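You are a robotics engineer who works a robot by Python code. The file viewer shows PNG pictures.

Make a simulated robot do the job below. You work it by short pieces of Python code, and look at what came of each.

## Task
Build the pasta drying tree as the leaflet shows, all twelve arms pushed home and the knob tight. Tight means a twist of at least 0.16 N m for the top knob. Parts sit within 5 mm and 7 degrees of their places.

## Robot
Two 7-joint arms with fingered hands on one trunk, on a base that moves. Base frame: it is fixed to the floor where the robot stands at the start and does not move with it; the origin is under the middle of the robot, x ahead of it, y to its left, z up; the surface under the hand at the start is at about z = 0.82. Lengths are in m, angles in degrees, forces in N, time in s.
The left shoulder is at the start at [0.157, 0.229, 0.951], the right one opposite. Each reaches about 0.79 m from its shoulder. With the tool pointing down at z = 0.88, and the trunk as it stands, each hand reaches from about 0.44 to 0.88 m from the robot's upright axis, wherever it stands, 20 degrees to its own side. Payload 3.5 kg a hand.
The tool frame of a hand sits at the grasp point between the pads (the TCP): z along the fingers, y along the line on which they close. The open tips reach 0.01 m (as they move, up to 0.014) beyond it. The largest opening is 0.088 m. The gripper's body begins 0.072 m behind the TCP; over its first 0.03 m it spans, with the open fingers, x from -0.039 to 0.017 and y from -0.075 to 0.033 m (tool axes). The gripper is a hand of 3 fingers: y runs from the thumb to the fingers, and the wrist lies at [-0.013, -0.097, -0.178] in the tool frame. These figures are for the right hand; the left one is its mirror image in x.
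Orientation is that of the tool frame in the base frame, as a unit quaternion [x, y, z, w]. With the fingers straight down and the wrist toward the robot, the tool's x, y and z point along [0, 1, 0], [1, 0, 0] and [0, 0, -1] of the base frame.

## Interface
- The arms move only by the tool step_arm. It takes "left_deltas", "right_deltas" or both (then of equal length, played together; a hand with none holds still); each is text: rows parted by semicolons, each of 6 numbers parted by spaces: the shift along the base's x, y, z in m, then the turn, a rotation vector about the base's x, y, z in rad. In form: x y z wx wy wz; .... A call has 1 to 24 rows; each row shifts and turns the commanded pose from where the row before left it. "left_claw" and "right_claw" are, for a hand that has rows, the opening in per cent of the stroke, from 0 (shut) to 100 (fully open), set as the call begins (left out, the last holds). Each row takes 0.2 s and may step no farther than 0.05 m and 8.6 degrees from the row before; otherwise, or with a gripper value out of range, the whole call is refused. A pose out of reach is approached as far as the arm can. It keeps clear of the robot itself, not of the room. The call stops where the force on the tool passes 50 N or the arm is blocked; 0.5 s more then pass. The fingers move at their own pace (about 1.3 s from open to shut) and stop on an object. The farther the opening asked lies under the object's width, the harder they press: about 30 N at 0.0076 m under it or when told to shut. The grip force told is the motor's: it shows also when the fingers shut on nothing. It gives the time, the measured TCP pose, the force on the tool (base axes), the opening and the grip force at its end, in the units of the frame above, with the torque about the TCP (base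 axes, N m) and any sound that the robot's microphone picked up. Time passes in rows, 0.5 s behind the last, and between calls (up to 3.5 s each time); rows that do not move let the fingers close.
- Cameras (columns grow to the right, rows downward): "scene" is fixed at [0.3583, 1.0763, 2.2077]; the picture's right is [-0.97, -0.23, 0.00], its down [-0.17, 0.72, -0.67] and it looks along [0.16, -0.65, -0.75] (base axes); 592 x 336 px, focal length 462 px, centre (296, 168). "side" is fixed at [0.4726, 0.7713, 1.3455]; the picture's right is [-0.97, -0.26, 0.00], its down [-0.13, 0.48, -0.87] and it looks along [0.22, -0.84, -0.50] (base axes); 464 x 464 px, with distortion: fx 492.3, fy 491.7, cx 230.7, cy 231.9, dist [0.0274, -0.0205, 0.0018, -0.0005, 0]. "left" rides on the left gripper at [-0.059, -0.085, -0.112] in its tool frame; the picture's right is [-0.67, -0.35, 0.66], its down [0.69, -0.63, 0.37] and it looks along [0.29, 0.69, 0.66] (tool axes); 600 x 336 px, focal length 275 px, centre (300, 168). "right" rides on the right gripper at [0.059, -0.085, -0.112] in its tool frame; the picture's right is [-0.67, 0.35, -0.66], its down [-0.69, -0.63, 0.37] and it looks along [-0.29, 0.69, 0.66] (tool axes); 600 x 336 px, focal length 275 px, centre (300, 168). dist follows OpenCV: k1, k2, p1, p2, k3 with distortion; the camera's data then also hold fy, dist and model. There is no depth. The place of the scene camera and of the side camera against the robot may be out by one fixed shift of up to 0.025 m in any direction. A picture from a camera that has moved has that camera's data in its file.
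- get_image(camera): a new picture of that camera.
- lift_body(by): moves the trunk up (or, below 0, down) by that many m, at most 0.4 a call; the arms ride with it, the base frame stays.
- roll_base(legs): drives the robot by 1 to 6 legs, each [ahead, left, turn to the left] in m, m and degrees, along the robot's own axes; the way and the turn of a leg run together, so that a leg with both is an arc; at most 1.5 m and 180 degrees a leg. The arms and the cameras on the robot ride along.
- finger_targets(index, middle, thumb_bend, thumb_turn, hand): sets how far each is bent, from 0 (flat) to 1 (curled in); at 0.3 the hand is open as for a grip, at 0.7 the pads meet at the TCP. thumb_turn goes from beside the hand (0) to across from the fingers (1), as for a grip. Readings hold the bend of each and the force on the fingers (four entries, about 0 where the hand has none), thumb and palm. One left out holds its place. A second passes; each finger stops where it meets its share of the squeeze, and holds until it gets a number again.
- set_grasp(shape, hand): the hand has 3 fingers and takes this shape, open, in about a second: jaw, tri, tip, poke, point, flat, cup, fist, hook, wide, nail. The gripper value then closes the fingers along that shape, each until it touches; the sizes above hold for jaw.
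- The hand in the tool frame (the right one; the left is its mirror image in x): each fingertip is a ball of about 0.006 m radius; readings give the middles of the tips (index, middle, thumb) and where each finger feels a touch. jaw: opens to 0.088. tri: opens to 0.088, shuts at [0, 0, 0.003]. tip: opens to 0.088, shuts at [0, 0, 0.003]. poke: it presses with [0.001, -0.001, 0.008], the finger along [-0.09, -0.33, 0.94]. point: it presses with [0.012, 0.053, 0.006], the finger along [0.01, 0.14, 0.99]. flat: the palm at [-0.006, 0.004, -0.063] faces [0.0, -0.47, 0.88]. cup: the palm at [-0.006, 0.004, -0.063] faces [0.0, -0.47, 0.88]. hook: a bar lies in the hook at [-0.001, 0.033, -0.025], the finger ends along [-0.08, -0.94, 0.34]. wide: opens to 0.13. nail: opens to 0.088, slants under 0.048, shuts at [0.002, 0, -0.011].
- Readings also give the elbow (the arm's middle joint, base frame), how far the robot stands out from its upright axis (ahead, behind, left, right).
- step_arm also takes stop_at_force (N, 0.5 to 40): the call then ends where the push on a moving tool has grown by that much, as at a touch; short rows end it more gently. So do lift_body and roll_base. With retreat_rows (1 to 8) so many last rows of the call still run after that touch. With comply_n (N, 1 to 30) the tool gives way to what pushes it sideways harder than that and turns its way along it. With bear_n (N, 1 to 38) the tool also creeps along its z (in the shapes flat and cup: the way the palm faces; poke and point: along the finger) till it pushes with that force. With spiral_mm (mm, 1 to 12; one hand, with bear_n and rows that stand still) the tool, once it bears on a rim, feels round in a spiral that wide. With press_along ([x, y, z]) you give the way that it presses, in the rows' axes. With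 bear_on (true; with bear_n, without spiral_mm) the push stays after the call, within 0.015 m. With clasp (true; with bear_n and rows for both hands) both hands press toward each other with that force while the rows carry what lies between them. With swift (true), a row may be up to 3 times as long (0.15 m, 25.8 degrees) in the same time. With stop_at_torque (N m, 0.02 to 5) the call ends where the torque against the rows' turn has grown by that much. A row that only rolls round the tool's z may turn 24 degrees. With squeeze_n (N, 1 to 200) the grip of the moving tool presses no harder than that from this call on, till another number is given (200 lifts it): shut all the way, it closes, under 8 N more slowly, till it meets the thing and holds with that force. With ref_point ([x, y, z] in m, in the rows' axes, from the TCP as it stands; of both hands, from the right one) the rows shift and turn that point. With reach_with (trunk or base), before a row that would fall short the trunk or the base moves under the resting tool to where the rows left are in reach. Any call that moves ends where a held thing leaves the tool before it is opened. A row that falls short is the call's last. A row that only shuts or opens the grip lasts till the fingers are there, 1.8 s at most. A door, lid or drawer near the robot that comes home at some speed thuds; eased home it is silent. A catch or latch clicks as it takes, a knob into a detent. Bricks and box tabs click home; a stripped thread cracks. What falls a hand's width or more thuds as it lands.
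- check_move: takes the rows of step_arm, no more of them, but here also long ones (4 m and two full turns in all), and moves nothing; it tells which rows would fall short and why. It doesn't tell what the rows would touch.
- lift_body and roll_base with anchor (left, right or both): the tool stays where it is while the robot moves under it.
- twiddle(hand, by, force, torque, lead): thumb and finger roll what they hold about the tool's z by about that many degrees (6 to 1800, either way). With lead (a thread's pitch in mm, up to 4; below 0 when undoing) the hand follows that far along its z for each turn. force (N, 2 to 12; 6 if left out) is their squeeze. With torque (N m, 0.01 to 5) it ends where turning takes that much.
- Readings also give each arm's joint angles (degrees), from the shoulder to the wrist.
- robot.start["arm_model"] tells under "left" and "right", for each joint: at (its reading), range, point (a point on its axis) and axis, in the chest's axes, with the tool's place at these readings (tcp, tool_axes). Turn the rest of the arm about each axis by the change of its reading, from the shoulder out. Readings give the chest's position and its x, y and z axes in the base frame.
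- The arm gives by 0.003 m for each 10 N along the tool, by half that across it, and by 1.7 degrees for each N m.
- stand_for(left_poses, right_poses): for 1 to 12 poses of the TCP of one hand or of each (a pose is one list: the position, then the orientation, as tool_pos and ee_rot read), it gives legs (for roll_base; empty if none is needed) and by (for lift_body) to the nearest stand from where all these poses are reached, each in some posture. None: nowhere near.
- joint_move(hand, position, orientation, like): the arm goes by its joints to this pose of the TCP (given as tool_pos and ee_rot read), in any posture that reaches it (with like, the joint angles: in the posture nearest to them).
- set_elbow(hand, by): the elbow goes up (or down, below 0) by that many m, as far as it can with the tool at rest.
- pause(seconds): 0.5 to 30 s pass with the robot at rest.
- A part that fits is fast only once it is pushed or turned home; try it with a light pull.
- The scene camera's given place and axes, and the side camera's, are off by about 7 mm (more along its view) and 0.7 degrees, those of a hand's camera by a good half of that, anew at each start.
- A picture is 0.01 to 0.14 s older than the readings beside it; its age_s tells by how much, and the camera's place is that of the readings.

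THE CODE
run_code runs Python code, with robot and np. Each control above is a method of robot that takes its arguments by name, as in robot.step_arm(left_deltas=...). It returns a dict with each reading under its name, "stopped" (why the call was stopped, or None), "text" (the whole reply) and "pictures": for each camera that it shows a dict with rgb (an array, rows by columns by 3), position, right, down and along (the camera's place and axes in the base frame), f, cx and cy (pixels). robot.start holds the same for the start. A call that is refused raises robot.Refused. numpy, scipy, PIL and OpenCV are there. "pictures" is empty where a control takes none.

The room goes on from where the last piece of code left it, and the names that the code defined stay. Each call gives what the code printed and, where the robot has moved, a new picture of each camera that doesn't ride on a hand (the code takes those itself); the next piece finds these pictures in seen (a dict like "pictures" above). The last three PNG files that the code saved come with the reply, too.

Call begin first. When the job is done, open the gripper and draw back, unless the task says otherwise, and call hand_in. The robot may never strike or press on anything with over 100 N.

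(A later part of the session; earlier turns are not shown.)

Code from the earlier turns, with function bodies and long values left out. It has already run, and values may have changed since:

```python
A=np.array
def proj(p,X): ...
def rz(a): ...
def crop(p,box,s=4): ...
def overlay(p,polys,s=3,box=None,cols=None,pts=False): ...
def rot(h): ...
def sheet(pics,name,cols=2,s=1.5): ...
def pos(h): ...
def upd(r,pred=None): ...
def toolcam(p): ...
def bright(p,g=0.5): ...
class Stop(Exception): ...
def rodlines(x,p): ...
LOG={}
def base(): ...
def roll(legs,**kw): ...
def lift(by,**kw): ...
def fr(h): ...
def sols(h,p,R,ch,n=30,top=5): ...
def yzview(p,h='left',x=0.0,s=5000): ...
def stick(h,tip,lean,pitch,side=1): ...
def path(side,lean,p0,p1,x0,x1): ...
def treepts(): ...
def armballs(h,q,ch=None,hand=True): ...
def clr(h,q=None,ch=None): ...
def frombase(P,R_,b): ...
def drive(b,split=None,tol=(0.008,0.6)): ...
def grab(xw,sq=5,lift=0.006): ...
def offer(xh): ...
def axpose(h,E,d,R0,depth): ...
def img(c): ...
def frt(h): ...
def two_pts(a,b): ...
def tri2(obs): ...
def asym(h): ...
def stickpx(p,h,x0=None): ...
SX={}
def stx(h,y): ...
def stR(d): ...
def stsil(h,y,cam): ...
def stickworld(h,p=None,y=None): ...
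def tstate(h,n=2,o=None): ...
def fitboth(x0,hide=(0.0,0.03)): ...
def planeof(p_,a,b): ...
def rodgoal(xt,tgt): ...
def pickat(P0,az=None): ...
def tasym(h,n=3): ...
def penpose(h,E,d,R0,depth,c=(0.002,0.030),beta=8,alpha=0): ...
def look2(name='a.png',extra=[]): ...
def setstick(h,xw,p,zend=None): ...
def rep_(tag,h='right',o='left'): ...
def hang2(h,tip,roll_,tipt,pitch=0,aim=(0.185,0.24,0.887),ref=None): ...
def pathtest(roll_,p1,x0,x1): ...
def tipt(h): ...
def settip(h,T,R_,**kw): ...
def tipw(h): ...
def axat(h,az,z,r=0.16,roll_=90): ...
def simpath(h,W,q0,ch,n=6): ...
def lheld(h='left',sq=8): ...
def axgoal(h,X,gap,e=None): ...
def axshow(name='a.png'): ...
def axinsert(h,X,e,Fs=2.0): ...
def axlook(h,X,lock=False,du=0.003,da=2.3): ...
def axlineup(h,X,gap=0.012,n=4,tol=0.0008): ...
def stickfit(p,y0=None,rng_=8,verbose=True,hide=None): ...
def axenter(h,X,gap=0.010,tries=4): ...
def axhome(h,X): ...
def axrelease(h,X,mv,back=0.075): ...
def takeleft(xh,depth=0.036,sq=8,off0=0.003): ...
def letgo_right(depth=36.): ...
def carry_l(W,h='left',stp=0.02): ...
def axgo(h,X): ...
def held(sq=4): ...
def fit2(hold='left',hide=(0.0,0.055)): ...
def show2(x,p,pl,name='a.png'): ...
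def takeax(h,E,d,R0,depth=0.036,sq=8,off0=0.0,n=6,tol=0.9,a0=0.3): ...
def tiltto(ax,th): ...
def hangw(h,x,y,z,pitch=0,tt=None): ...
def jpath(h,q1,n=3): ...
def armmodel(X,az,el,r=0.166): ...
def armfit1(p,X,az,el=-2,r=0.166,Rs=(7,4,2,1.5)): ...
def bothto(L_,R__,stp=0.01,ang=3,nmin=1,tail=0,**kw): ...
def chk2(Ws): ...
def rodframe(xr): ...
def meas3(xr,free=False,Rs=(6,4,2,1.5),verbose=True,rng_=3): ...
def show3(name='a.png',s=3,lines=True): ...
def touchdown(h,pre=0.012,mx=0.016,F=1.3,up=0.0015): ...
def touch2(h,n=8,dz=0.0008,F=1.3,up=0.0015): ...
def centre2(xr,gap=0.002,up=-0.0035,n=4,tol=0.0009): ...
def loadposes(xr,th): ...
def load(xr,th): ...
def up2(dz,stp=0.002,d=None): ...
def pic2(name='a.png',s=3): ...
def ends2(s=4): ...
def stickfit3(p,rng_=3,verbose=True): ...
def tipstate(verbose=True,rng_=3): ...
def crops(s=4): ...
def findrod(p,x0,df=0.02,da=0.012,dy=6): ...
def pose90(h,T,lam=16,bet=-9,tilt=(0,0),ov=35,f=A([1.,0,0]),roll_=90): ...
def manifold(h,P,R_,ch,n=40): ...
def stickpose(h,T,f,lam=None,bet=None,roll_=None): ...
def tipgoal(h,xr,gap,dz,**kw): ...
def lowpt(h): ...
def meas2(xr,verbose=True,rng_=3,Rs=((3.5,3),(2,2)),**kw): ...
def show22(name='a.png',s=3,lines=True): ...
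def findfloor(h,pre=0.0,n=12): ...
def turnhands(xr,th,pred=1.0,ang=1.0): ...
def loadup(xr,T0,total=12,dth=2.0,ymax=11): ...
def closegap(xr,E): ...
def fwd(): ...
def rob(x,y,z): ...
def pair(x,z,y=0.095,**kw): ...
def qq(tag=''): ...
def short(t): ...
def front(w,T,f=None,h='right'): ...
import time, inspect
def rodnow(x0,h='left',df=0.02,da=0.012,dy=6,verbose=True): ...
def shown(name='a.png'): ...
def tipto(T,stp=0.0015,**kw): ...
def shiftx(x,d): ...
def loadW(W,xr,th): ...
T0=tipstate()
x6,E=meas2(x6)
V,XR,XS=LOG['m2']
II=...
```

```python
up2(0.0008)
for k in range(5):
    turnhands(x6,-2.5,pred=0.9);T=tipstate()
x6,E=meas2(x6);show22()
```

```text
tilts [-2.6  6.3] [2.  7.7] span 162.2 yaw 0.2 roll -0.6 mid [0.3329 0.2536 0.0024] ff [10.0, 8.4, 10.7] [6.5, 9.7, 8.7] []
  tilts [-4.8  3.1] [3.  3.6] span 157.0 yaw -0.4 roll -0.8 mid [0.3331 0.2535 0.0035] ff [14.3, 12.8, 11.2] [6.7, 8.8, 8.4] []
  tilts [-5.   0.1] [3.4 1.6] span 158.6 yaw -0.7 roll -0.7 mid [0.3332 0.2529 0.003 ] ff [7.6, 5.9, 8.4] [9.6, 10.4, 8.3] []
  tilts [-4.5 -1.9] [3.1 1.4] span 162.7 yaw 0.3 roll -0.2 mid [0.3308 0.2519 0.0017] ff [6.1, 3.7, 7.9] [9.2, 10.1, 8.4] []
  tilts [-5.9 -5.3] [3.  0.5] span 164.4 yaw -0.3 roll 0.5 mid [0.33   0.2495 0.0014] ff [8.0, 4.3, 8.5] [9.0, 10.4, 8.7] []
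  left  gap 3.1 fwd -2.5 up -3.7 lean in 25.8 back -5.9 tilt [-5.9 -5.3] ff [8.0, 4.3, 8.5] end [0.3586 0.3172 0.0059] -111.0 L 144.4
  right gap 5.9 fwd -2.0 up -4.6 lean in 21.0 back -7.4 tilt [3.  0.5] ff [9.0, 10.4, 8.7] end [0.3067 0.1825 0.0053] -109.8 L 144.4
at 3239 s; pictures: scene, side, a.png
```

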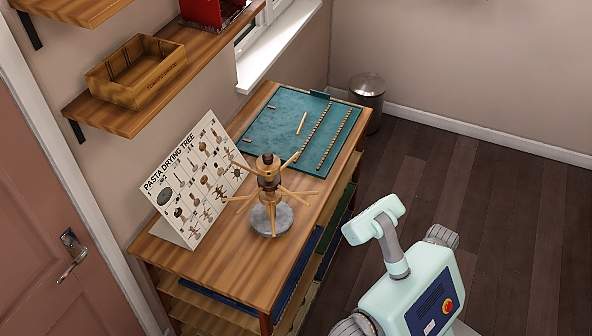

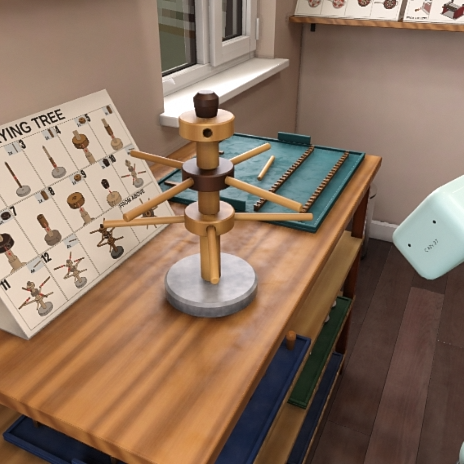

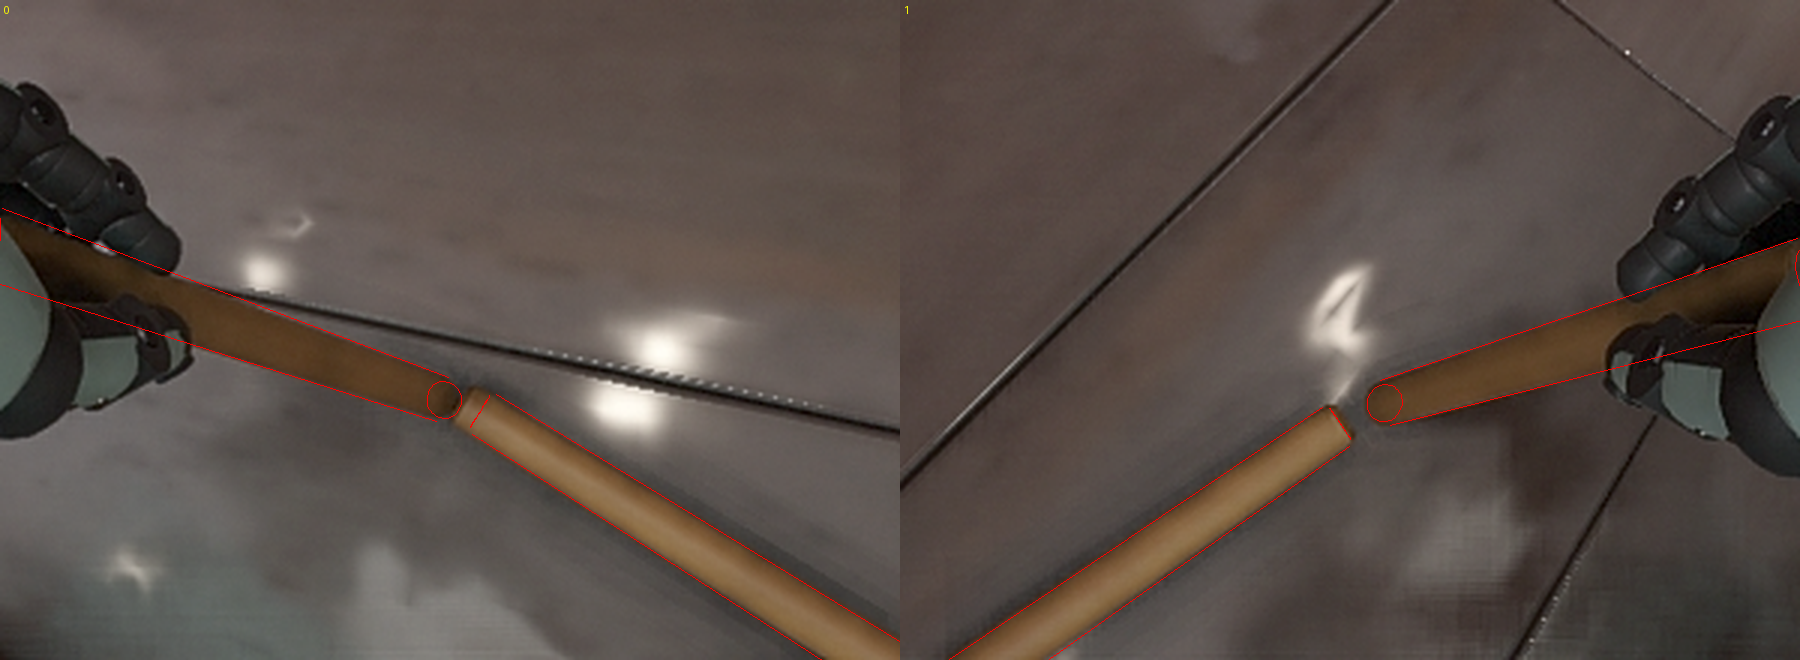

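```python
C,a,f=rodframe(x6)
bothto(*[(pos(h)+[0,0,0.0025]+a*s*0.003,rot(h)) for h,s in(('left',1),('right',-1))],stp=0.002,tail=2)
T=tipstate();x6,E=meas2(x6)
# restore nominal lean
W=[tipgoal(h,x6,0.006,-0.002) for h in('left','right')];bothto(*W,stp=0.002,ang=1,tail=2)
x6,E=centre2(x6,gap=0.005,up=-0.003);show22()
```

```text
tilts [-2.3 -2. ] [3.1 0.4] span 178.1 yaw 1.3 roll -0.7 mid [0.3292 0.2537 0.002 ] ff [8.0, 4.3, 8.1] [8.9, 10.1, 8.8] []
  left  gap 8.6 fwd -6.3 up -5.0 lean in 21.5 back -3.2 tilt [-2.2 -2. ] ff [8.0, 4.3, 8.1] end [0.3595 0.3224 0.0059] -110.7 L 150.1
  right gap 8.4 fwd -2.2 up -2.2 lean in 21.0 back -7.7 tilt [3.1 0.4] ff [8.9, 10.1, 8.8] end [0.3067 0.1819 0.0053] -109.8 L 150.1
  left  gap 6.9 fwd -0.4 up -2.4 lean in 22.9 back -4.9 tilt [-2.6 -2. ] ff [7.4, 4.9, 8.0] end [0.3604 0.3214 0.0059] -110.8 L 148.7
  right gap 6.3 fwd 0.7 up -1.6 lean in 23.1 back -3.8 tilt [3.4 0.6] ff [7.2, 9.8, 8.6] end [0.3064 0.1829 0.0053] -109.4 L 148.7
  left  gap 7.1 fwd 0.6 up -2.8 lean in 22.9 back -4.9 tilt [-2.6 -2. ] ff [7.4, 4.9, 7.8] end [0.3595 0.3203 0.0059] -111.0 L 147.1
  right gap 5.5 fwd 0.2 up -3.2 lean in 23.0 back -3.9 tilt [3.4 0.6] ff [7.3, 9.7, 8.6] end [0.3064 0.183  0.0053] -109.4 L 147.1
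  left  gap 4.4 fwd -0.2 up -2.9 lean in 22.9 back -4.7 tilt [-2.5 -2.1] ff [7.5, 4.9, 7.9] end [0.3599 0.3213 0.0059] -110.8 L 148.0
  right gap 3.5 fwd -1.4 up -2.4 lean in 24.2 back -2.8 tilt [ 2.9 -0.8] ff [7.7, 9.4, 8.6] end [0.3063 0.1834 0.0053] -109.5 L 148.0
  left  gap 4.8 fwd -0.2 up -2.9 lean in 23.0 back -4.6 tilt [-2.5 -2.1] ff [7.4, 5.0, 7.9] end [0.3598 0.3214 0.0059] -110.8 L 148.4
  right gap 4.0 fwd -0.3 up -3.0 lean in 24.2 back -2.8 tilt [ 2.9 -0.8] ff [7.6, 9.4, 8.6] end [0.3063 0.183  0.0053] -109.4 L 148.4
at 3244 s; pictures: scene, side, a.png
```

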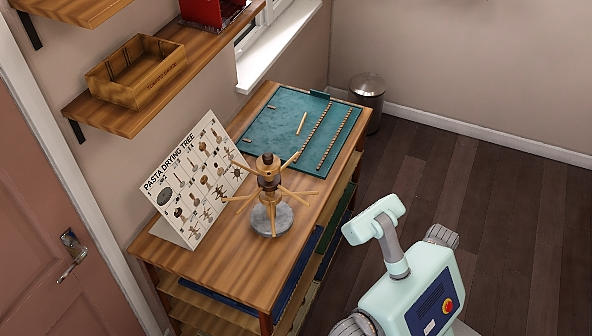

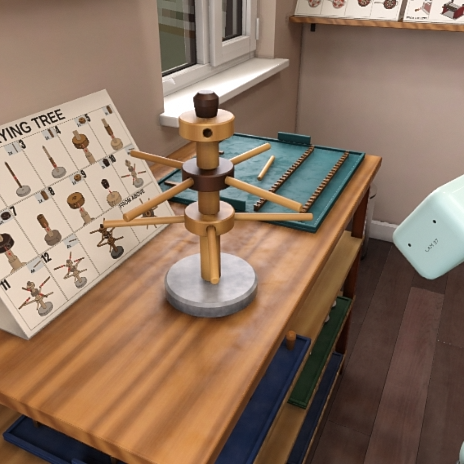

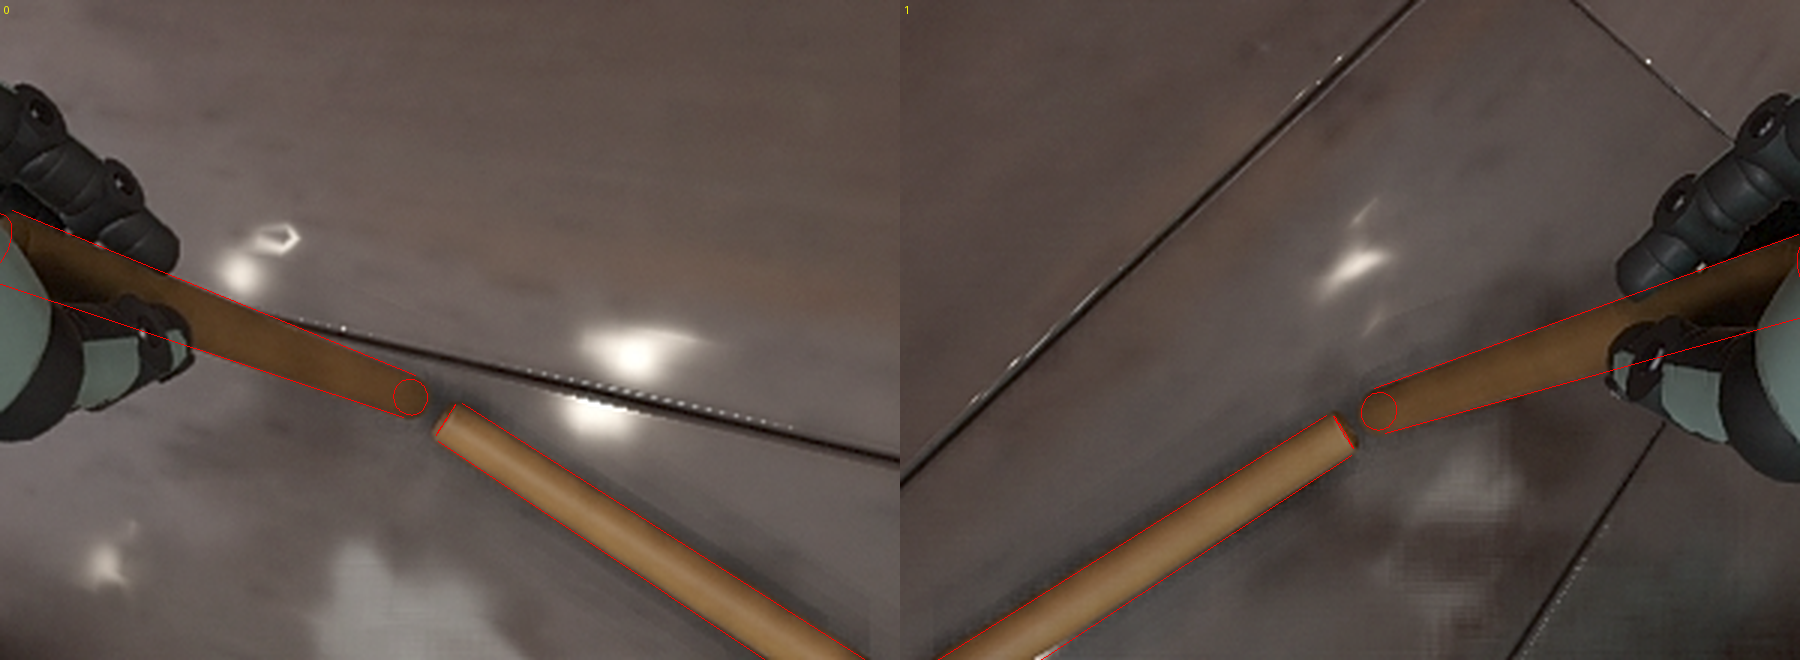

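```python
def look4():
    V,XR,XS=LOG['m2'];II=[]
    for h,p in V.items():
        c=proj(toolcam(p),[tipt(h)])[0].astype(int);bx=(c[0]-30,c[1]-22,c[0]+30,c[1]+28)
        II+=[crop(bright(p,0.6),bx,5)]
    return II
C,a,f=rodframe(x6)
bothto(*[(pos(h)-a*s*(E[h][0]+0.002)-f*E[h][1],rot(h)) for h,s in(('left',1),('right',-1))],stp=0.002,tail=2)
x6,E=meas2(x6);II=look4();T0=tipstate()
turnhands(x6,2);x6,E=meas2(x6);II+=look4();T=tipstate()
sheet(II,'a.png',cols=6,s=1)
```

```text
left  gap 4.6 fwd -0.6 up -3.7 lean in 21.9 back -4.9 tilt [-2.3 -1. ] ff [7.6, 5.3, 7.9] end [0.3587 0.3167 0.0059] -111.0 L 138.5
  right gap 3.9 fwd 0.7 up -3.2 lean in 24.1 back -3.3 tilt [ 3.3 -0.7] ff [7.7, 9.8, 8.8] end [0.3083 0.1877 0.0053] -109.7 L 138.5
Traceback (most recent call last):
  File "code393", line 9, in <module>
    x6,E=meas2(x6);II=look4();T0=tipstate()
         ~~~~~^^^^
  File "code360", line 24, in meas2
    if abs(Ln-RL)>0.007: show22();raise Stop('cameras disagree')
                                  ^^^^^^^^^^^^^^^^^^^^^^^^^^^^^^
Stop: cameras disagree
at 3245 s; pictures: scene, side, a.png
```

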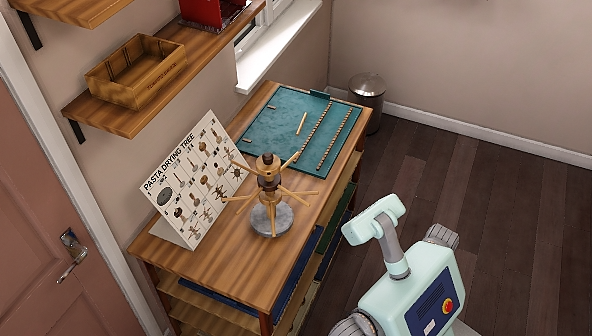

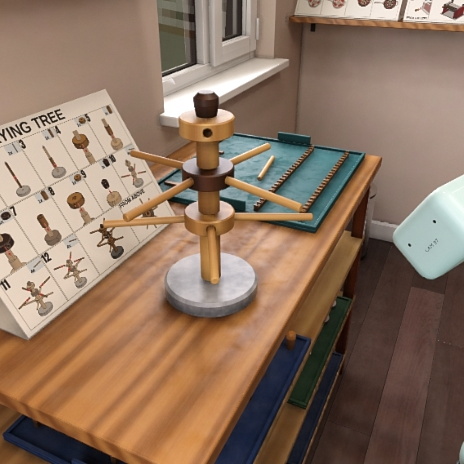

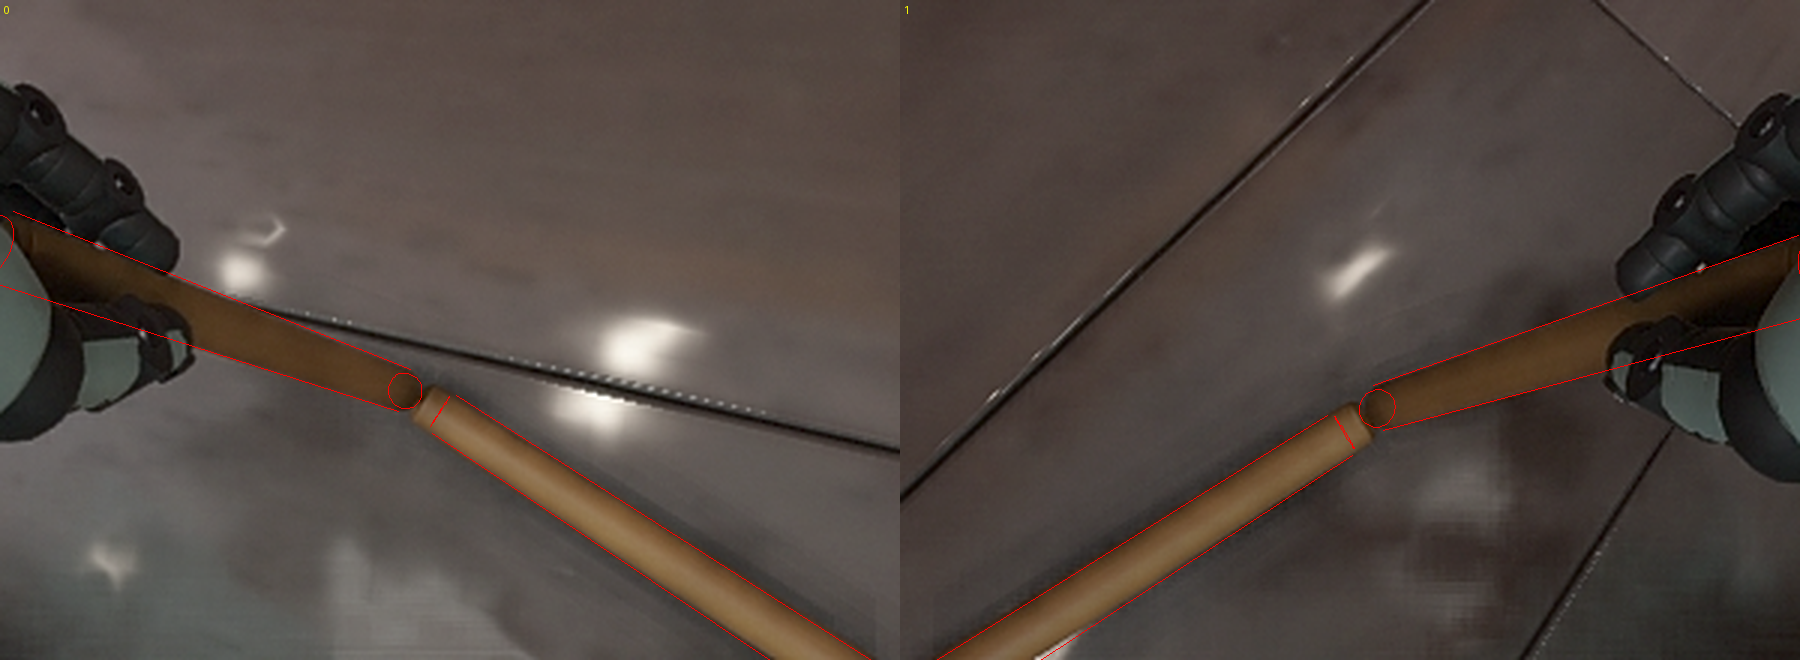

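```python
src=inspect.getsource(meas2).replace('def meas2','def meas2n').replace("if abs(Ln-RL)>0.007: show22();raise Stop('cameras disagree')","pass")
exec(src)
T0=tipstate();II=[];C,a,f=rodframe(x6)
for k in range(3):
    turnhands(x6,2);x6,E=meas2n(x6,da=0.002);II+=look4();T=tipstate()
    if max(abs(E[h][1]) for h in E)>0.003: break
    e={h:T0[h]-T[h] for h in T}
    W=[(pos(h)+0.6*f*(e[h]@f)*(abs(e[h]@f)>0.0012)+[0,0,e[h][2]*(abs(e[h][2])>0.0008)],rot(h)) for h in('left','right')]
    bothto(*W,stp=0.001,tail=1)
sheet(II,'a.png',cols=6,s=1)
```

```text
tilts [-2.3 -1. ] [ 3.3 -0.7] span 158.0 yaw -0.2 roll 0.0 mid [0.3337 0.2525 0.0022] ff [7.6, 5.3, 7.9] [7.7, 9.8, 8.8] []
  left  gap -0.7 fwd -0.3 up -3.0 lean in 22.5 back -5.4 tilt [-2.1  0.4] ff [7.7, 5.8, 7.7] end [0.36   0.3202 0.0059] -111.5 L 150.3
  right gap -2.8 fwd 0.2 up -3.9 lean in 23.2 back -2.0 tilt [1.1 1.5] ff [5.6, 7.9, 8.3] end [0.3039 0.1808 0.0053] -110.5 L 150.3
  tilts [-2.   0.4] [1.1 1.5] span 157.8 yaw -1.1 roll 0.5 mid [0.3322 0.2516 0.0021] ff [7.7, 5.8, 7.7] [5.6, 7.9, 8.3] []
  left  gap -0.7 fwd 0.4 up -2.8 lean in 22.6 back -5.4 tilt [-1.8  2.5] ff [7.6, 6.2, 7.4] end [0.3594 0.3201 0.0059] -111.3 L 151.8
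  right gap -4.8 fwd 0.2 up -4.1 lean in 23.2 back -1.9 tilt [0.2 3.2] ff [5.6, 8.6, 9.0] end [0.3038 0.1789 0.0053] -110.9 L 151.8
  tilts [-1.   3.1] [0.2 3.2] span 159.0 yaw -0.7 roll 0.4 mid [0.3325 0.2522 0.0018] ff [7.6, 6.2, 7.4] [5.6, 8.6, 9.0] []
  left  gap 4.6 fwd -0.3 up -3.6 lean in 21.4 back -5.0 tilt [-1.4  5.8] ff [7.6, 6.8, 7.9] end [0.3617 0.3164 0.0059] -108.3 L 149.8
  right gap -5.3 fwd 0.5 up -2.7 lean in 23.0 back -8.9 tilt [4.5 7. ] ff [7.9, 10.5, 8.4] end [0.314  0.1744 0.0053] -107.6 L 149.8
  tilts [-1.4  5.8] [5.2 6.1] span 158.1 yaw 2.6 roll -0.5 mid [0.3402 0.2509 0.003 ] ff [7.6, 6.8, 7.9] [7.9, 10.5, 8.4] []
at 3252 s; pictures: scene, side, a.png
```

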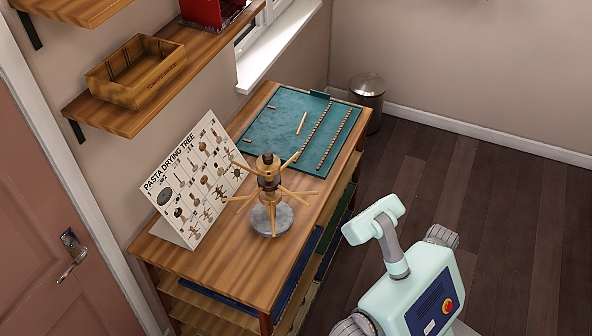

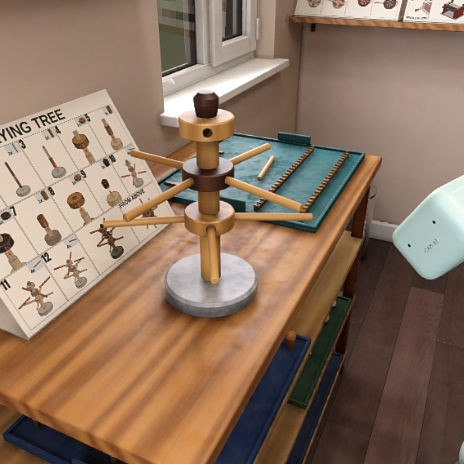

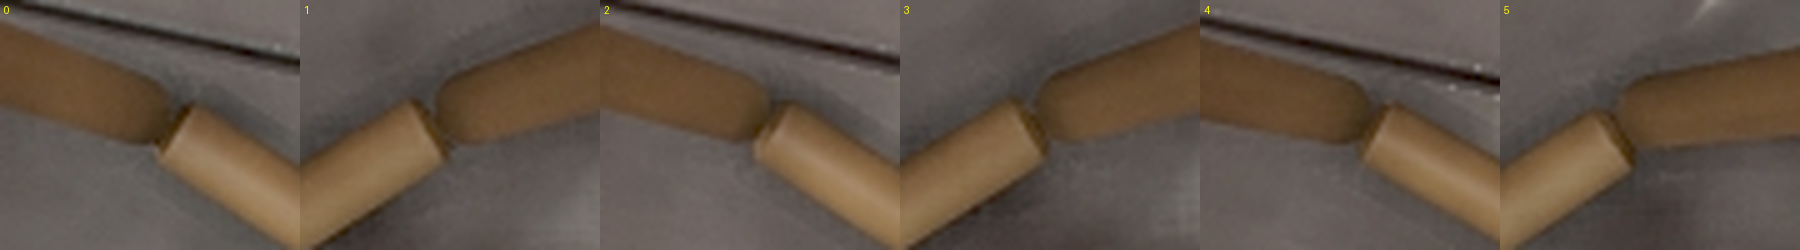

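```python
II=[]
for k in range(2):
    turnhands(x6,2);x6,E=meas2n(x6,da=0.002);T=tipstate()
    e={h:T0[h]-T[h] for h in T}
    W=[(pos(h)+0.5*f*(e[h]@f)*(abs(e[h]@f)>0.0015)+[0,0,e[h][2]*(abs(e[h][2])>0.0008)],rot(h)) for h in('left','right')]
    bothto(*W,stp=0.001,tail=1)
x6,E=meas2n(x6,da=0.002);II+=look4()
up2(0.01);T=tipstate();II+=crops(5)
upd(robot.pause(seconds=5));T=tipstate();II+=crops(5)
sheet(II,'a.png',cols=6,s=1);qq()
```

```text
left  gap 3.7 fwd 1.1 up -2.8 lean in 21.4 back -9.5 tilt [-3.4  8.3] ff [7.6, 6.8, 7.9] end [0.362  0.3166 0.0059] -112.6 L 152.1
  right gap -10.1 fwd 0.8 up -2.7 lean in 24.4 back -4.5 tilt [2.1 7.2] ff [6.5, 8.4, 8.5] end [0.3026 0.1765 0.0053] -112.0 L 152.1
  tilts [-3.9  8.4] [2.1 7.2] span 156.6 yaw -2.7 roll 0.3 mid [0.3362 0.2524 0.003 ] ff [7.6, 6.8, 7.9] [6.5, 8.4, 8.5] []
  left  gap 3.6 fwd 0.6 up -3.4 lean in 21.1 back -10.0 tilt [-3.4 10.5] ff [10.4, 9.0, 11.6] end [0.3615 0.3178 0.0059] -111.6 L 154.0
  right gap -11.5 fwd 1.5 up -1.9 lean in 24.9 back -6.1 tilt [2.6 8.8] ff [6.2, 9.6, 9.3] end [0.3037 0.1751 0.0053] -111.3 L 154.0
  tilts [-3.3 10.5] [1.3 9.9] span 159.9 yaw -1.7 roll 0.1 mid [0.3352 0.2521 0.0023] ff [10.4, 9.0, 11.6] [6.2, 9.6, 9.3] []
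  left  gap 3.2 fwd 0.3 up -3.2 lean in 21.2 back -10.0 tilt [-3.6 10.6] ff [11.2, 10.1, 9.2] end [0.3604 0.3183 0.0059] -110.6 L 154.0
  right gap -11.2 fwd 0.9 up -1.9 lean in 24.9 back -6.4 tilt [2.5 8.7] ff [6.1, 9.5, 9.1] end [0.3043 0.1748 0.0053] -110.3 L 154.0
  tilts [-3.2 10.9] [2.6 8.8] span 157.8 yaw 0.0 roll -0.5 mid [0.3353 0.2534 0.0127] ff [10.9, 9.8, 9.1] [6.4, 9.4, 9.2] []
  tilts [-3.6 11.1] [2.8 8.9] span 158.0 yaw -0.2 roll -0.5 mid [0.3359 0.2533 0.0128] ff [10.4, 10.5, 8.7] [6.4, 9.5, 9.3] []
 [ 28   5 -34  44 -14 -40 145] [ 29   8 -35  44  -7 -38 140] elbows [0.17 0.24 0.56] trunk [0.0, 0.455]
at 3264 s; pictures: scene, side, a.png
```

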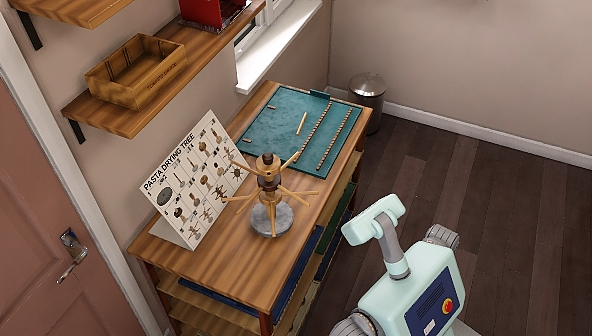

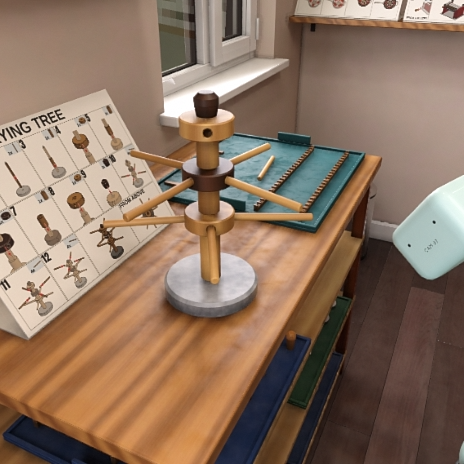

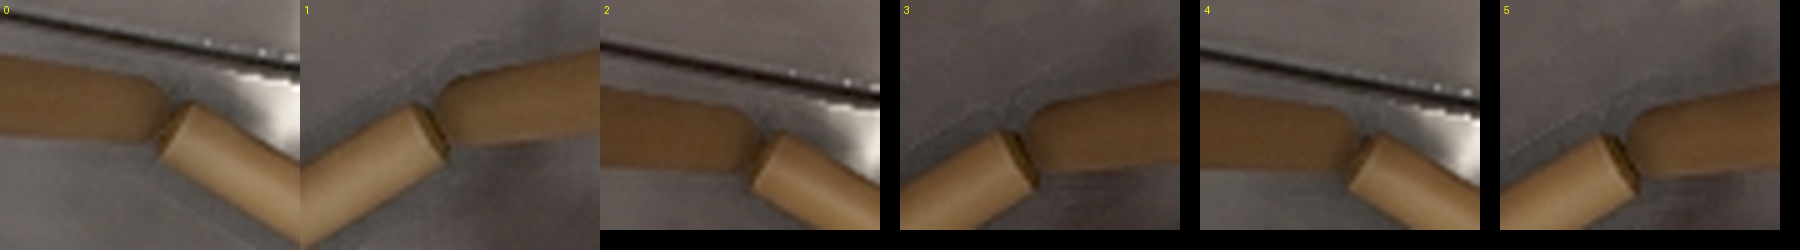

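```python
II=crops(5)
upd(robot.pause(seconds=30));T=tipstate();II+=crops(5)
roll([[-0.12,0,0]]);T=tipstate();II+=crops(5)
roll([[0,0,20.6]]);T=tipstate();II+=crops(5)
sheet(II[0::2]+II[1::2],'a.png',cols=4,s=1);qq()
```

```text
tilts [-2.5 11.1] [1.6 8.4] span 158.9 yaw -0.6 roll -0.7 mid [0.3345 0.2544 0.0123] ff [9.2, 7.7, 8.8] [7.4, 8.9, 9.2] []
base [ -0.116   0.42  -20.4  ]  []
  tilts [-2.4 11. ] [2.  8.3] span 158.7 yaw -0.4 roll -0.9 mid [0.2245 0.2964 0.0129] ff [9.2, 7.6, 8.8] [7.4, 8.9, 9.1] []
base [-0.115  0.421 -0.5  ]  []
  tilts [-1.6 10.8] [0.8 7.5] span 157.4 yaw -1.0 roll -0.7 mid [0.2454 0.4189 0.0113] ff [9.1, 7.5, 8.8] [7.5, 8.8, 9.3] []
 [ 28   5 -34  44 -14 -40 145] [ 29   8 -35  44  -7 -37 140] elbows [0.17 0.24 0.56] trunk [0.001, 0.455]
at 3297 s; pictures: scene, side, a.png
```

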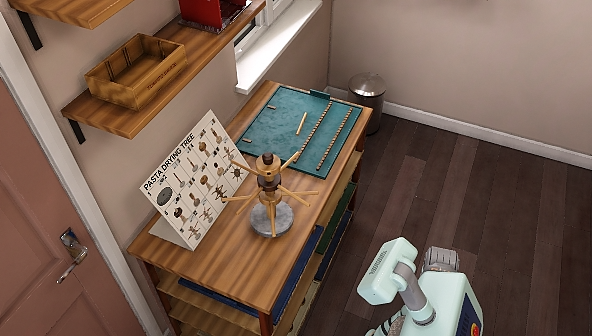

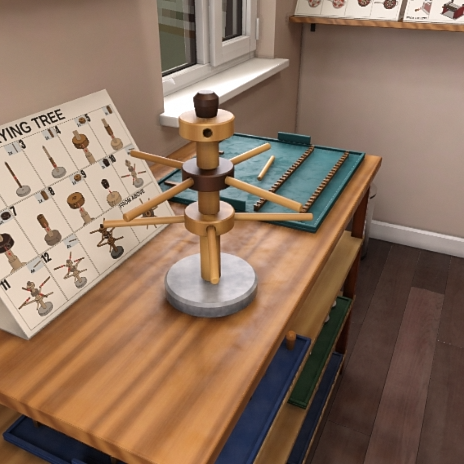

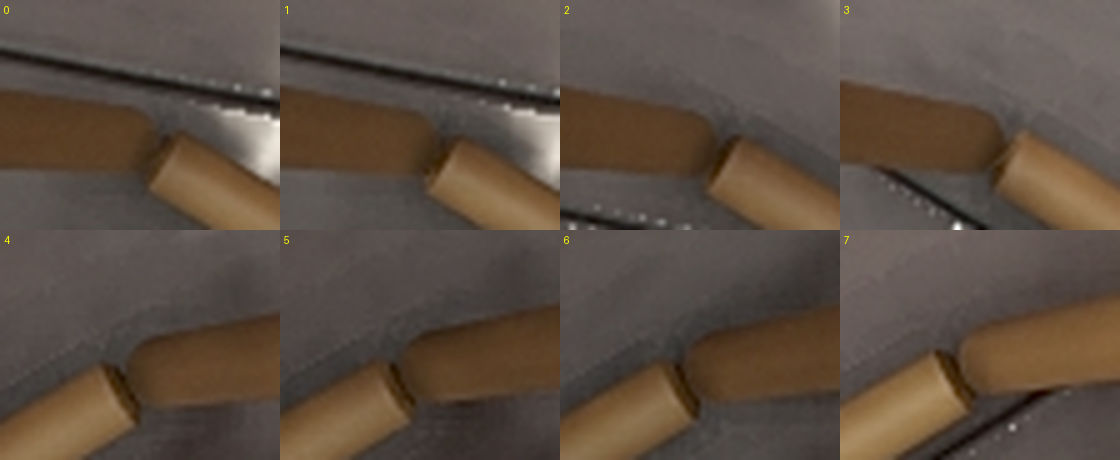

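```python
up2(0.008);T=tipstate();II=crops(5)
for k in range(3):
    c=base();roll([[0,float((-0.29-c[1])/(3-k)),0]]);T=tipstate();II+=crops(5)
sheet(II[0::2]+II[1::2],'a.png',cols=4,s=1);qq()
```

```text
tilts [-1.4 10.4] [1.  7.2] span 156.7 yaw -0.8 roll -0.8 mid [0.2446 0.419  0.0191] ff [9.1, 7.4, 8.6] [7.4, 8.8, 9.1] []
base [-0.118  0.184 -1.1  ]  []
  tilts [-1.2 10.4] [0.9 7.2] span 157.3 yaw -0.3 roll -0.9 mid [0.2402 0.1792 0.0189] ff [9.1, 7.3, 8.6] [7.4, 8.7, 9.1] []
base [-0.123 -0.056 -0.7  ]  []
  tilts [-1.8 10.5] [1.9 7.7] span 156.3 yaw -0.3 roll -1.0 mid [ 0.2375 -0.0627  0.0186] ff [9.1, 7.5, 8.6] [7.4, 8.6, 9.2] []
base [-0.129 -0.291 -0.6  ]  []
  tilts [-1.7 10.5] [2.2 7.8] span 157.2 yaw -0.4 roll -1.5 mid [ 0.2349 -0.2966  0.0178] ff [9.1, 7.5, 8.8] [7.3, 8.6, 9.1] []
 [ 26   6 -33  48 -12 -42 143] [ 28   8 -35  48  -6 -40 139] elbows [0.16 0.24 0.56] trunk [0.001, 0.455]
at 3304 s; pictures: scene, side, a.png
```

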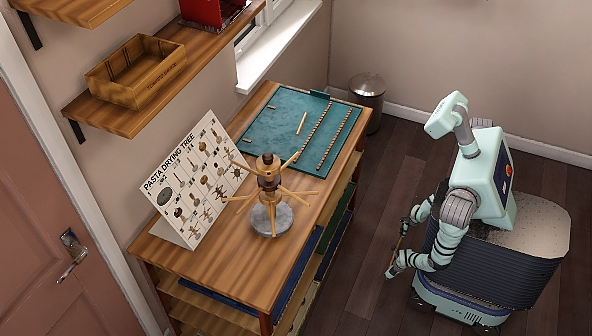

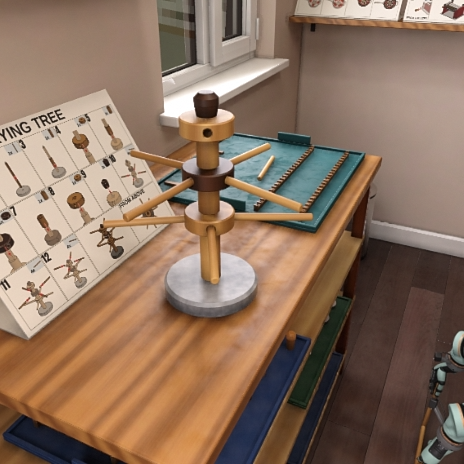

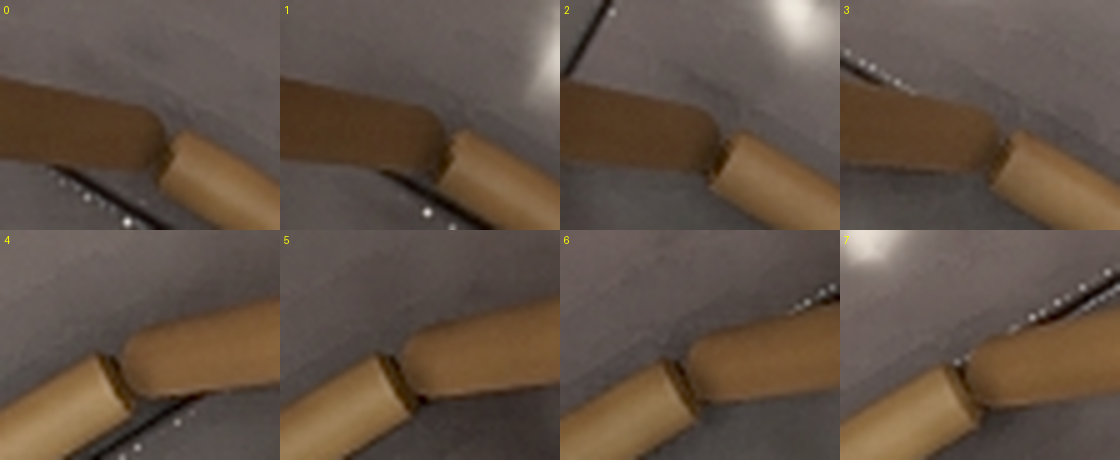

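```python
def w2r(p): b=base();return rz(-b[2]).apply(A(p)-np.r_[b[:2],0])
def midr(T): return w2r(0.5*(T['left']+T['right']))
def shiftW(d): return [(pos(h)+d,rot(h)) for h in('left','right')]
def keep(T,target=18.5):
    """keep the pinch load and squareness"""
    s_=SX['left'][1]+SX['right'][1];d=T['left']-T['right'];f=fwd();a=np.cross([0,0,1],f)
    if np.linalg.norm(d)<0.153: raise Stop('span small')
    din=np.clip((target-s_)*0.001,-0.002,0.002)*(abs(target-s_)>1.5);df=np.clip(-0.3*(d@f),-0.001,0.001)*(abs(d@f)>0.004);dz=np.clip(-0.4*d[2],-0.001,0.001)*(abs(d[2])>0.003)
    if din or df or dz:
        bothto(*[(pos(h)+s*(-a*din+f*df+A([0,0,dz])),rot(h)) for h,s in(('left',1),('right',-1))],stp=0.001,tail=1);print('    fix',round(din*1000,1),round(df*1000,1),round(dz*1000,1))
def carry_to(x,z,T,seg=0.035,stp=0.004,II=None):
    m=midr(T);d=rz(base()[2]).apply([x-m[0],0,z-m[2]]);t=short(chk2([shiftW(d)]))
    if t!='ok': raise Stop('reach '+t)
    n=int(np.ceil(np.linalg.norm(d)/seg))
    for k in range(n):
        r=up2(0,stp=stp,d=d/n)
        if r['stopped'] or 'fall short' in r['text']: raise Stop(str(r['stopped']))
        T=tipstate();keep(T)
    if II is not None: II+=crops(5)
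    qq();return T
m=midr(T);print(m.round(3))
print(short(chk2([shiftW(fwd()*(x-m[0])+[0,0,z-m[2]]) for x,z in((0.385,0.1),(0.43,0.22))])))
II=[];T=carry_to(0.385,0.1,T,II=II)
sheet(II,'a.png',cols=4,s=1)
```

```text
[ 0.364 -0.002  0.018]
ok
  tilts [-1.2 10.1] [2.2 7.6] span 157.0 yaw -0.2 roll -1.3 mid [ 0.2413 -0.2964  0.0453] ff [9.0, 7.3, 8.5] [7.3, 8.8, 9.1] []
    fix 0.0 -0.0 1.0
  tilts [-1.1  9.9] [1.  8.4] span 159.0 yaw -0.5 roll -0.0 mid [ 0.2471 -0.2978  0.0724] ff [8.9, 7.4, 8.6] [7.3, 8.9, 9.2] []
  tilts [-1.2 10.1] [2.1 7.4] span 156.8 yaw -0.0 roll -0.5 mid [ 0.2545 -0.2966  0.1004] ff [9.0, 7.2, 8.6] [7.3, 8.7, 9.0] []
 [ 16  10 -29  80   1 -64 134] [ 18  14 -31  79   7 -63 133] elbows [0.12 0.27 0.56] trunk [0.001, 0.455]
at 3311 s; pictures: scene, side, a.png
```

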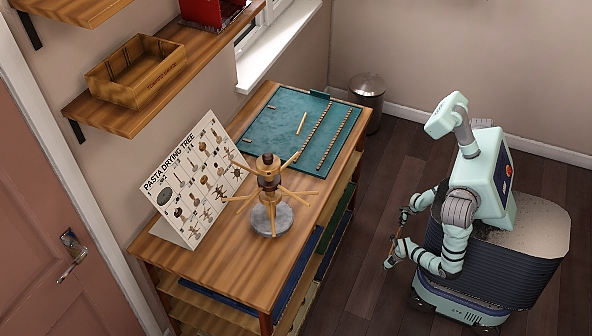

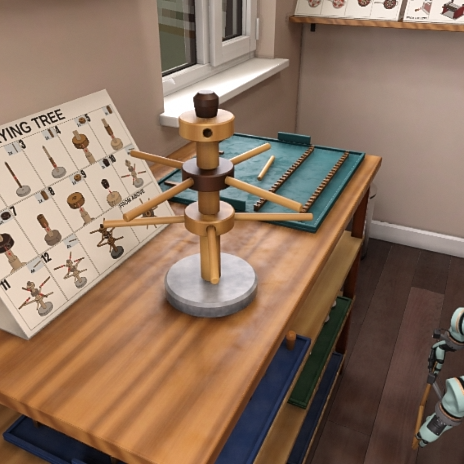

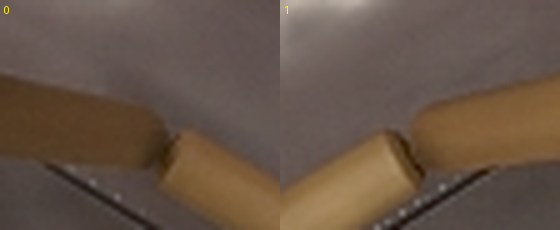

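```python
II=[];T=carry_to(0.43,0.22,T,II=II)
lift(0.015,stop_at_force=20);T=tipstate();keep(T);II+=crops(5);qq()
lift(0.03,stop_at_force=20);T=tipstate();keep(T);II+=crops(5);qq()
sheet(II[0::2]+II[1::2],'a.png',cols=3,s=1)
```

```text
tilts [-1.6 10.4] [2.1 8. ] span 157.7 yaw -0.4 roll -0.5 mid [ 0.2663 -0.297   0.13  ] ff [8.9, 7.4, 8.7] [7.4, 9.0, 9.2] []
  tilts [-1.1 10.7] [1.5 8.4] span 160.2 yaw -0.3 roll -0.3 mid [ 0.2767 -0.2976  0.1595] ff [8.8, 7.2, 8.6] [7.4, 8.7, 9.0] []
  tilts [-1.9 11.5] [2.2 8.8] span 163.6 yaw 0.5 roll 0.2 mid [ 0.2914 -0.2988  0.1885] ff [9.7, 8.6, 8.5] [8.9, 9.6, 9.5] []
    fix -1.8 0.0 -0.0
  tilts [-3.2 11.1] [2.5 7.5] span 161.6 yaw -0.8 roll -0.2 mid [ 0.3041 -0.2984  0.2192] ff [10.4, 8.6, 8.7] [8.5, 9.0, 9.3] []
 [ 17  13 -27 106  19 -94 136] [ 16  12 -22 105  22 -92 130] elbows [0.12 0.29 0.57] trunk [0.001, 0.455]
trunk [-0.014, 0.44] [-0.006 -0.295  0.903]  []
  tilts [-3.9 11.3] [2.7 6.8] span 159.0 yaw -1.8 roll -0.4 mid [ 0.3052 -0.2973  0.2357] ff [10.2, 9.2, 8.7] [6.3, 8.1, 8.8] []
    fix 0.0 -1.0 0.0
 [ 16  13 -27 104  19 -93 136] [ 16  13 -23 103  22 -91 131] elbows [0.12 0.28 0.58] trunk [-0.014, 0.44]
trunk [-0.044, 0.41] [-0.023 -0.294  0.94 ]  []
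  tilts [-3.6  9.9] [1.6 8.1] span 160.0 yaw -0.6 roll 0.9 mid [ 0.302  -0.3014  0.2635] ff [9.4, 8.5, 8.6] [6.6, 8.1, 9.0] []
 [ 16  13 -28  99  20 -91 136] [ 16  13 -24  98  23 -89 130] elbows [0.12 0.29 0.63] trunk [-0.044, 0.41]
at 3327 s; pictures: scene, side, a.png
```

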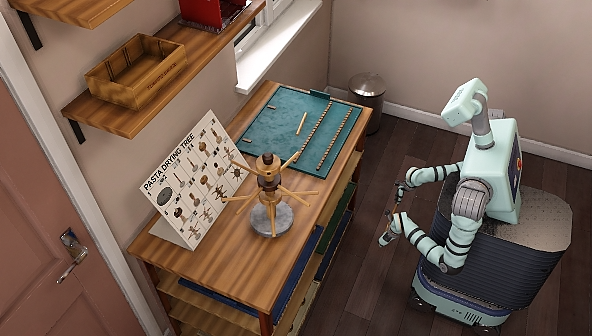

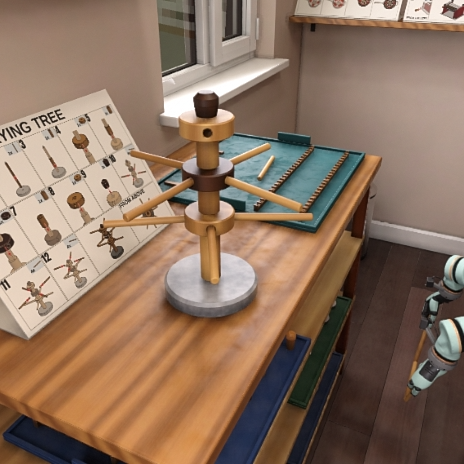

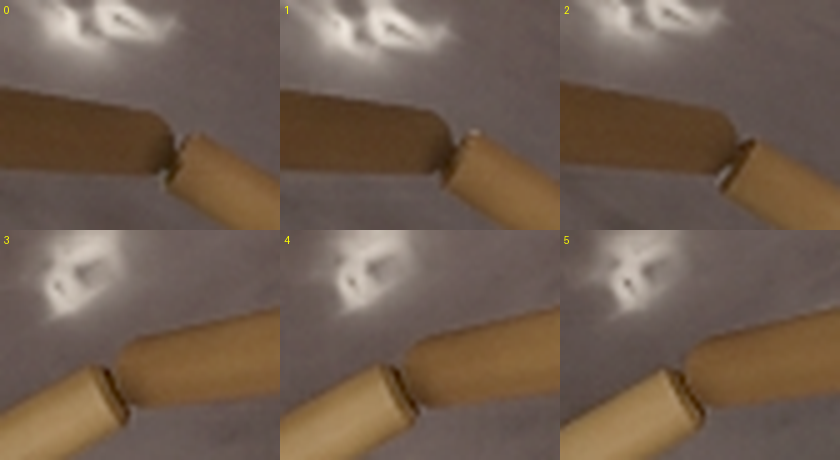

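```python
II=[]
for k in range(4):
    r=lift(0.04,stop_at_force=20);T=tipstate();keep(T);II+=crops(5)
    if r['stopped']: break
qq();sheet(II[0::2]+II[1::2],'a.png',cols=len(II)//2,s=1)
```

```text
trunk [-0.084, 0.37] [-0.046 -0.293  0.989]  []
  tilts [-3.8  9.5] [2.4 8.3] span 157.0 yaw -0.9 roll -0.3 mid [ 0.3034 -0.3019  0.3043] ff [9.4, 8.5, 8.9] [6.1, 9.0, 9.2] []
trunk [-0.124, 0.33] [-0.066 -0.292  1.036]  []
  tilts [-4.2  9.2] [2.5 8.2] span 156.0 yaw -1.0 roll 0.4 mid [ 0.3043 -0.3019  0.3442] ff [9.4, 8.3, 8.7] [6.2, 9.0, 9.3] []
trunk [-0.164, 0.29] [-0.088 -0.292  1.082]  []
  tilts [-4.1  9.4] [1.4 8. ] span 158.3 yaw -1.1 roll 0.6 mid [ 0.3033 -0.3011  0.3848] ff [8.7, 7.0, 8.6] [7.0, 8.6, 9.1] []
trunk [-0.204, 0.25] [-0.103 -0.293  1.124]  []
  tilts [-4.   9.5] [1.6 8. ] span 158.8 yaw -1.2 roll 0.0 mid [ 0.3039 -0.3013  0.4242] ff [8.8, 6.9, 8.6] [7.0, 8.5, 9.1] []
 [ 17  11 -32  77  23 -80 134] [ 17  12 -29  75  26 -78 128] elbows [0.13 0.27 0.82] trunk [-0.204, 0.25]
at 3339 s; pictures: scene, side, a.png
```

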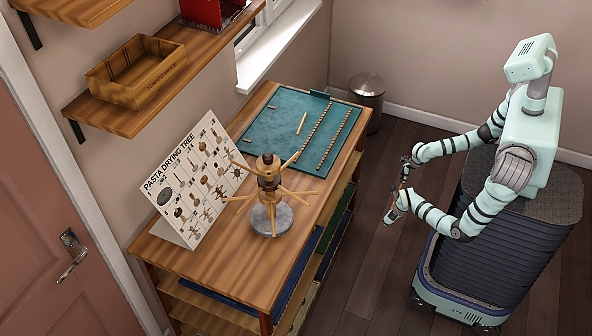

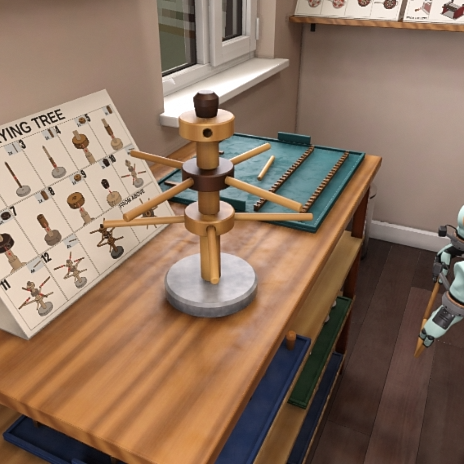

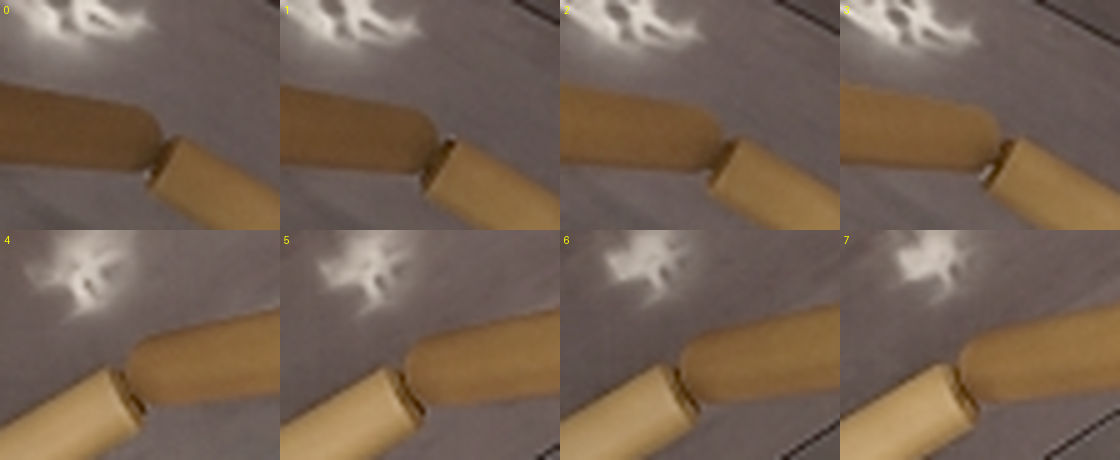

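```python
II=[]
for k in range(5):
    r=lift(0.0428,stop_at_force=20);T=tipstate();keep(T);II+=crops(5)
    if r['stopped']: break
qq();sheet(II[0::2]+II[1::2],'a.png',cols=len(II)//2,s=1)
m=midr(T);print(m.round(3))
pts=((0.48,0.75),(0.55,0.85),(0.58,0.87),(0.6,0.87),(0.6,0.83))
for i in range(len(pts)): print(pts[i],short(chk2([shiftW(fwd()*(x-m[0])+[0,0,z-m[2]]) for x,z in pts[:i+1]])))
```

```text
trunk [-0.247, 0.207] [-0.118 -0.292  1.17 ]  []
  tilts [-3.6  9.5] [1.8 7.9] span 157.3 yaw -0.2 roll -0.1 mid [ 0.3029 -0.3007  0.4654] ff [9.0, 6.7, 8.5] [7.0, 8.7, 9.0] []
trunk [-0.29, 0.165] [-0.131 -0.293  1.216]  []
  tilts [-3.2 10. ] [2.9 7.6] span 156.7 yaw -0.2 roll -0.5 mid [ 0.3036 -0.2997  0.5097] ff [9.0, 6.8, 8.6] [6.5, 9.3, 9.2] []
trunk [-0.333, 0.122] [-0.141 -0.292  1.257]  []
  tilts [-3.1 10. ] [2.4 7.3] span 158.0 yaw 0.1 roll -0.8 mid [ 0.3037 -0.2993  0.5524] ff [9.1, 6.8, 8.7] [7.1, 8.6, 8.7] []
trunk [-0.376, 0.079] [-0.149 -0.293  1.3  ]  []
  tilts [-3.1  9.8] [1.9 7.7] span 158.7 yaw 0.4 roll -0.6 mid [ 0.3033 -0.2998  0.5958] ff [9.0, 6.9, 8.6] [7.0, 8.6, 8.5] []
trunk [-0.418, 0.036] [-0.154 -0.293  1.344]  []
  tilts [-2.8  9.8] [2.7 8.1] span 158.5 yaw -0.3 roll -0.1 mid [ 0.3043 -0.3011  0.6379] ff [9.1, 6.8, 8.6] [8.5, 9.5, 8.3] []
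 [ 18   8 -35  61  25 -73 130] [ 17   6 -26  58  24 -70 120] elbows [0.13 0.26 1.07] trunk [-0.418, 0.036]
[ 0.434 -0.006  0.638]
(0.48, 0.75) ok
(0.55, 0.85) ok
(0.58, 0.87) ok
(0.6, 0.87) ok
(0.6, 0.83) ok
at 3356 s; pictures: scene, side, a.png
```

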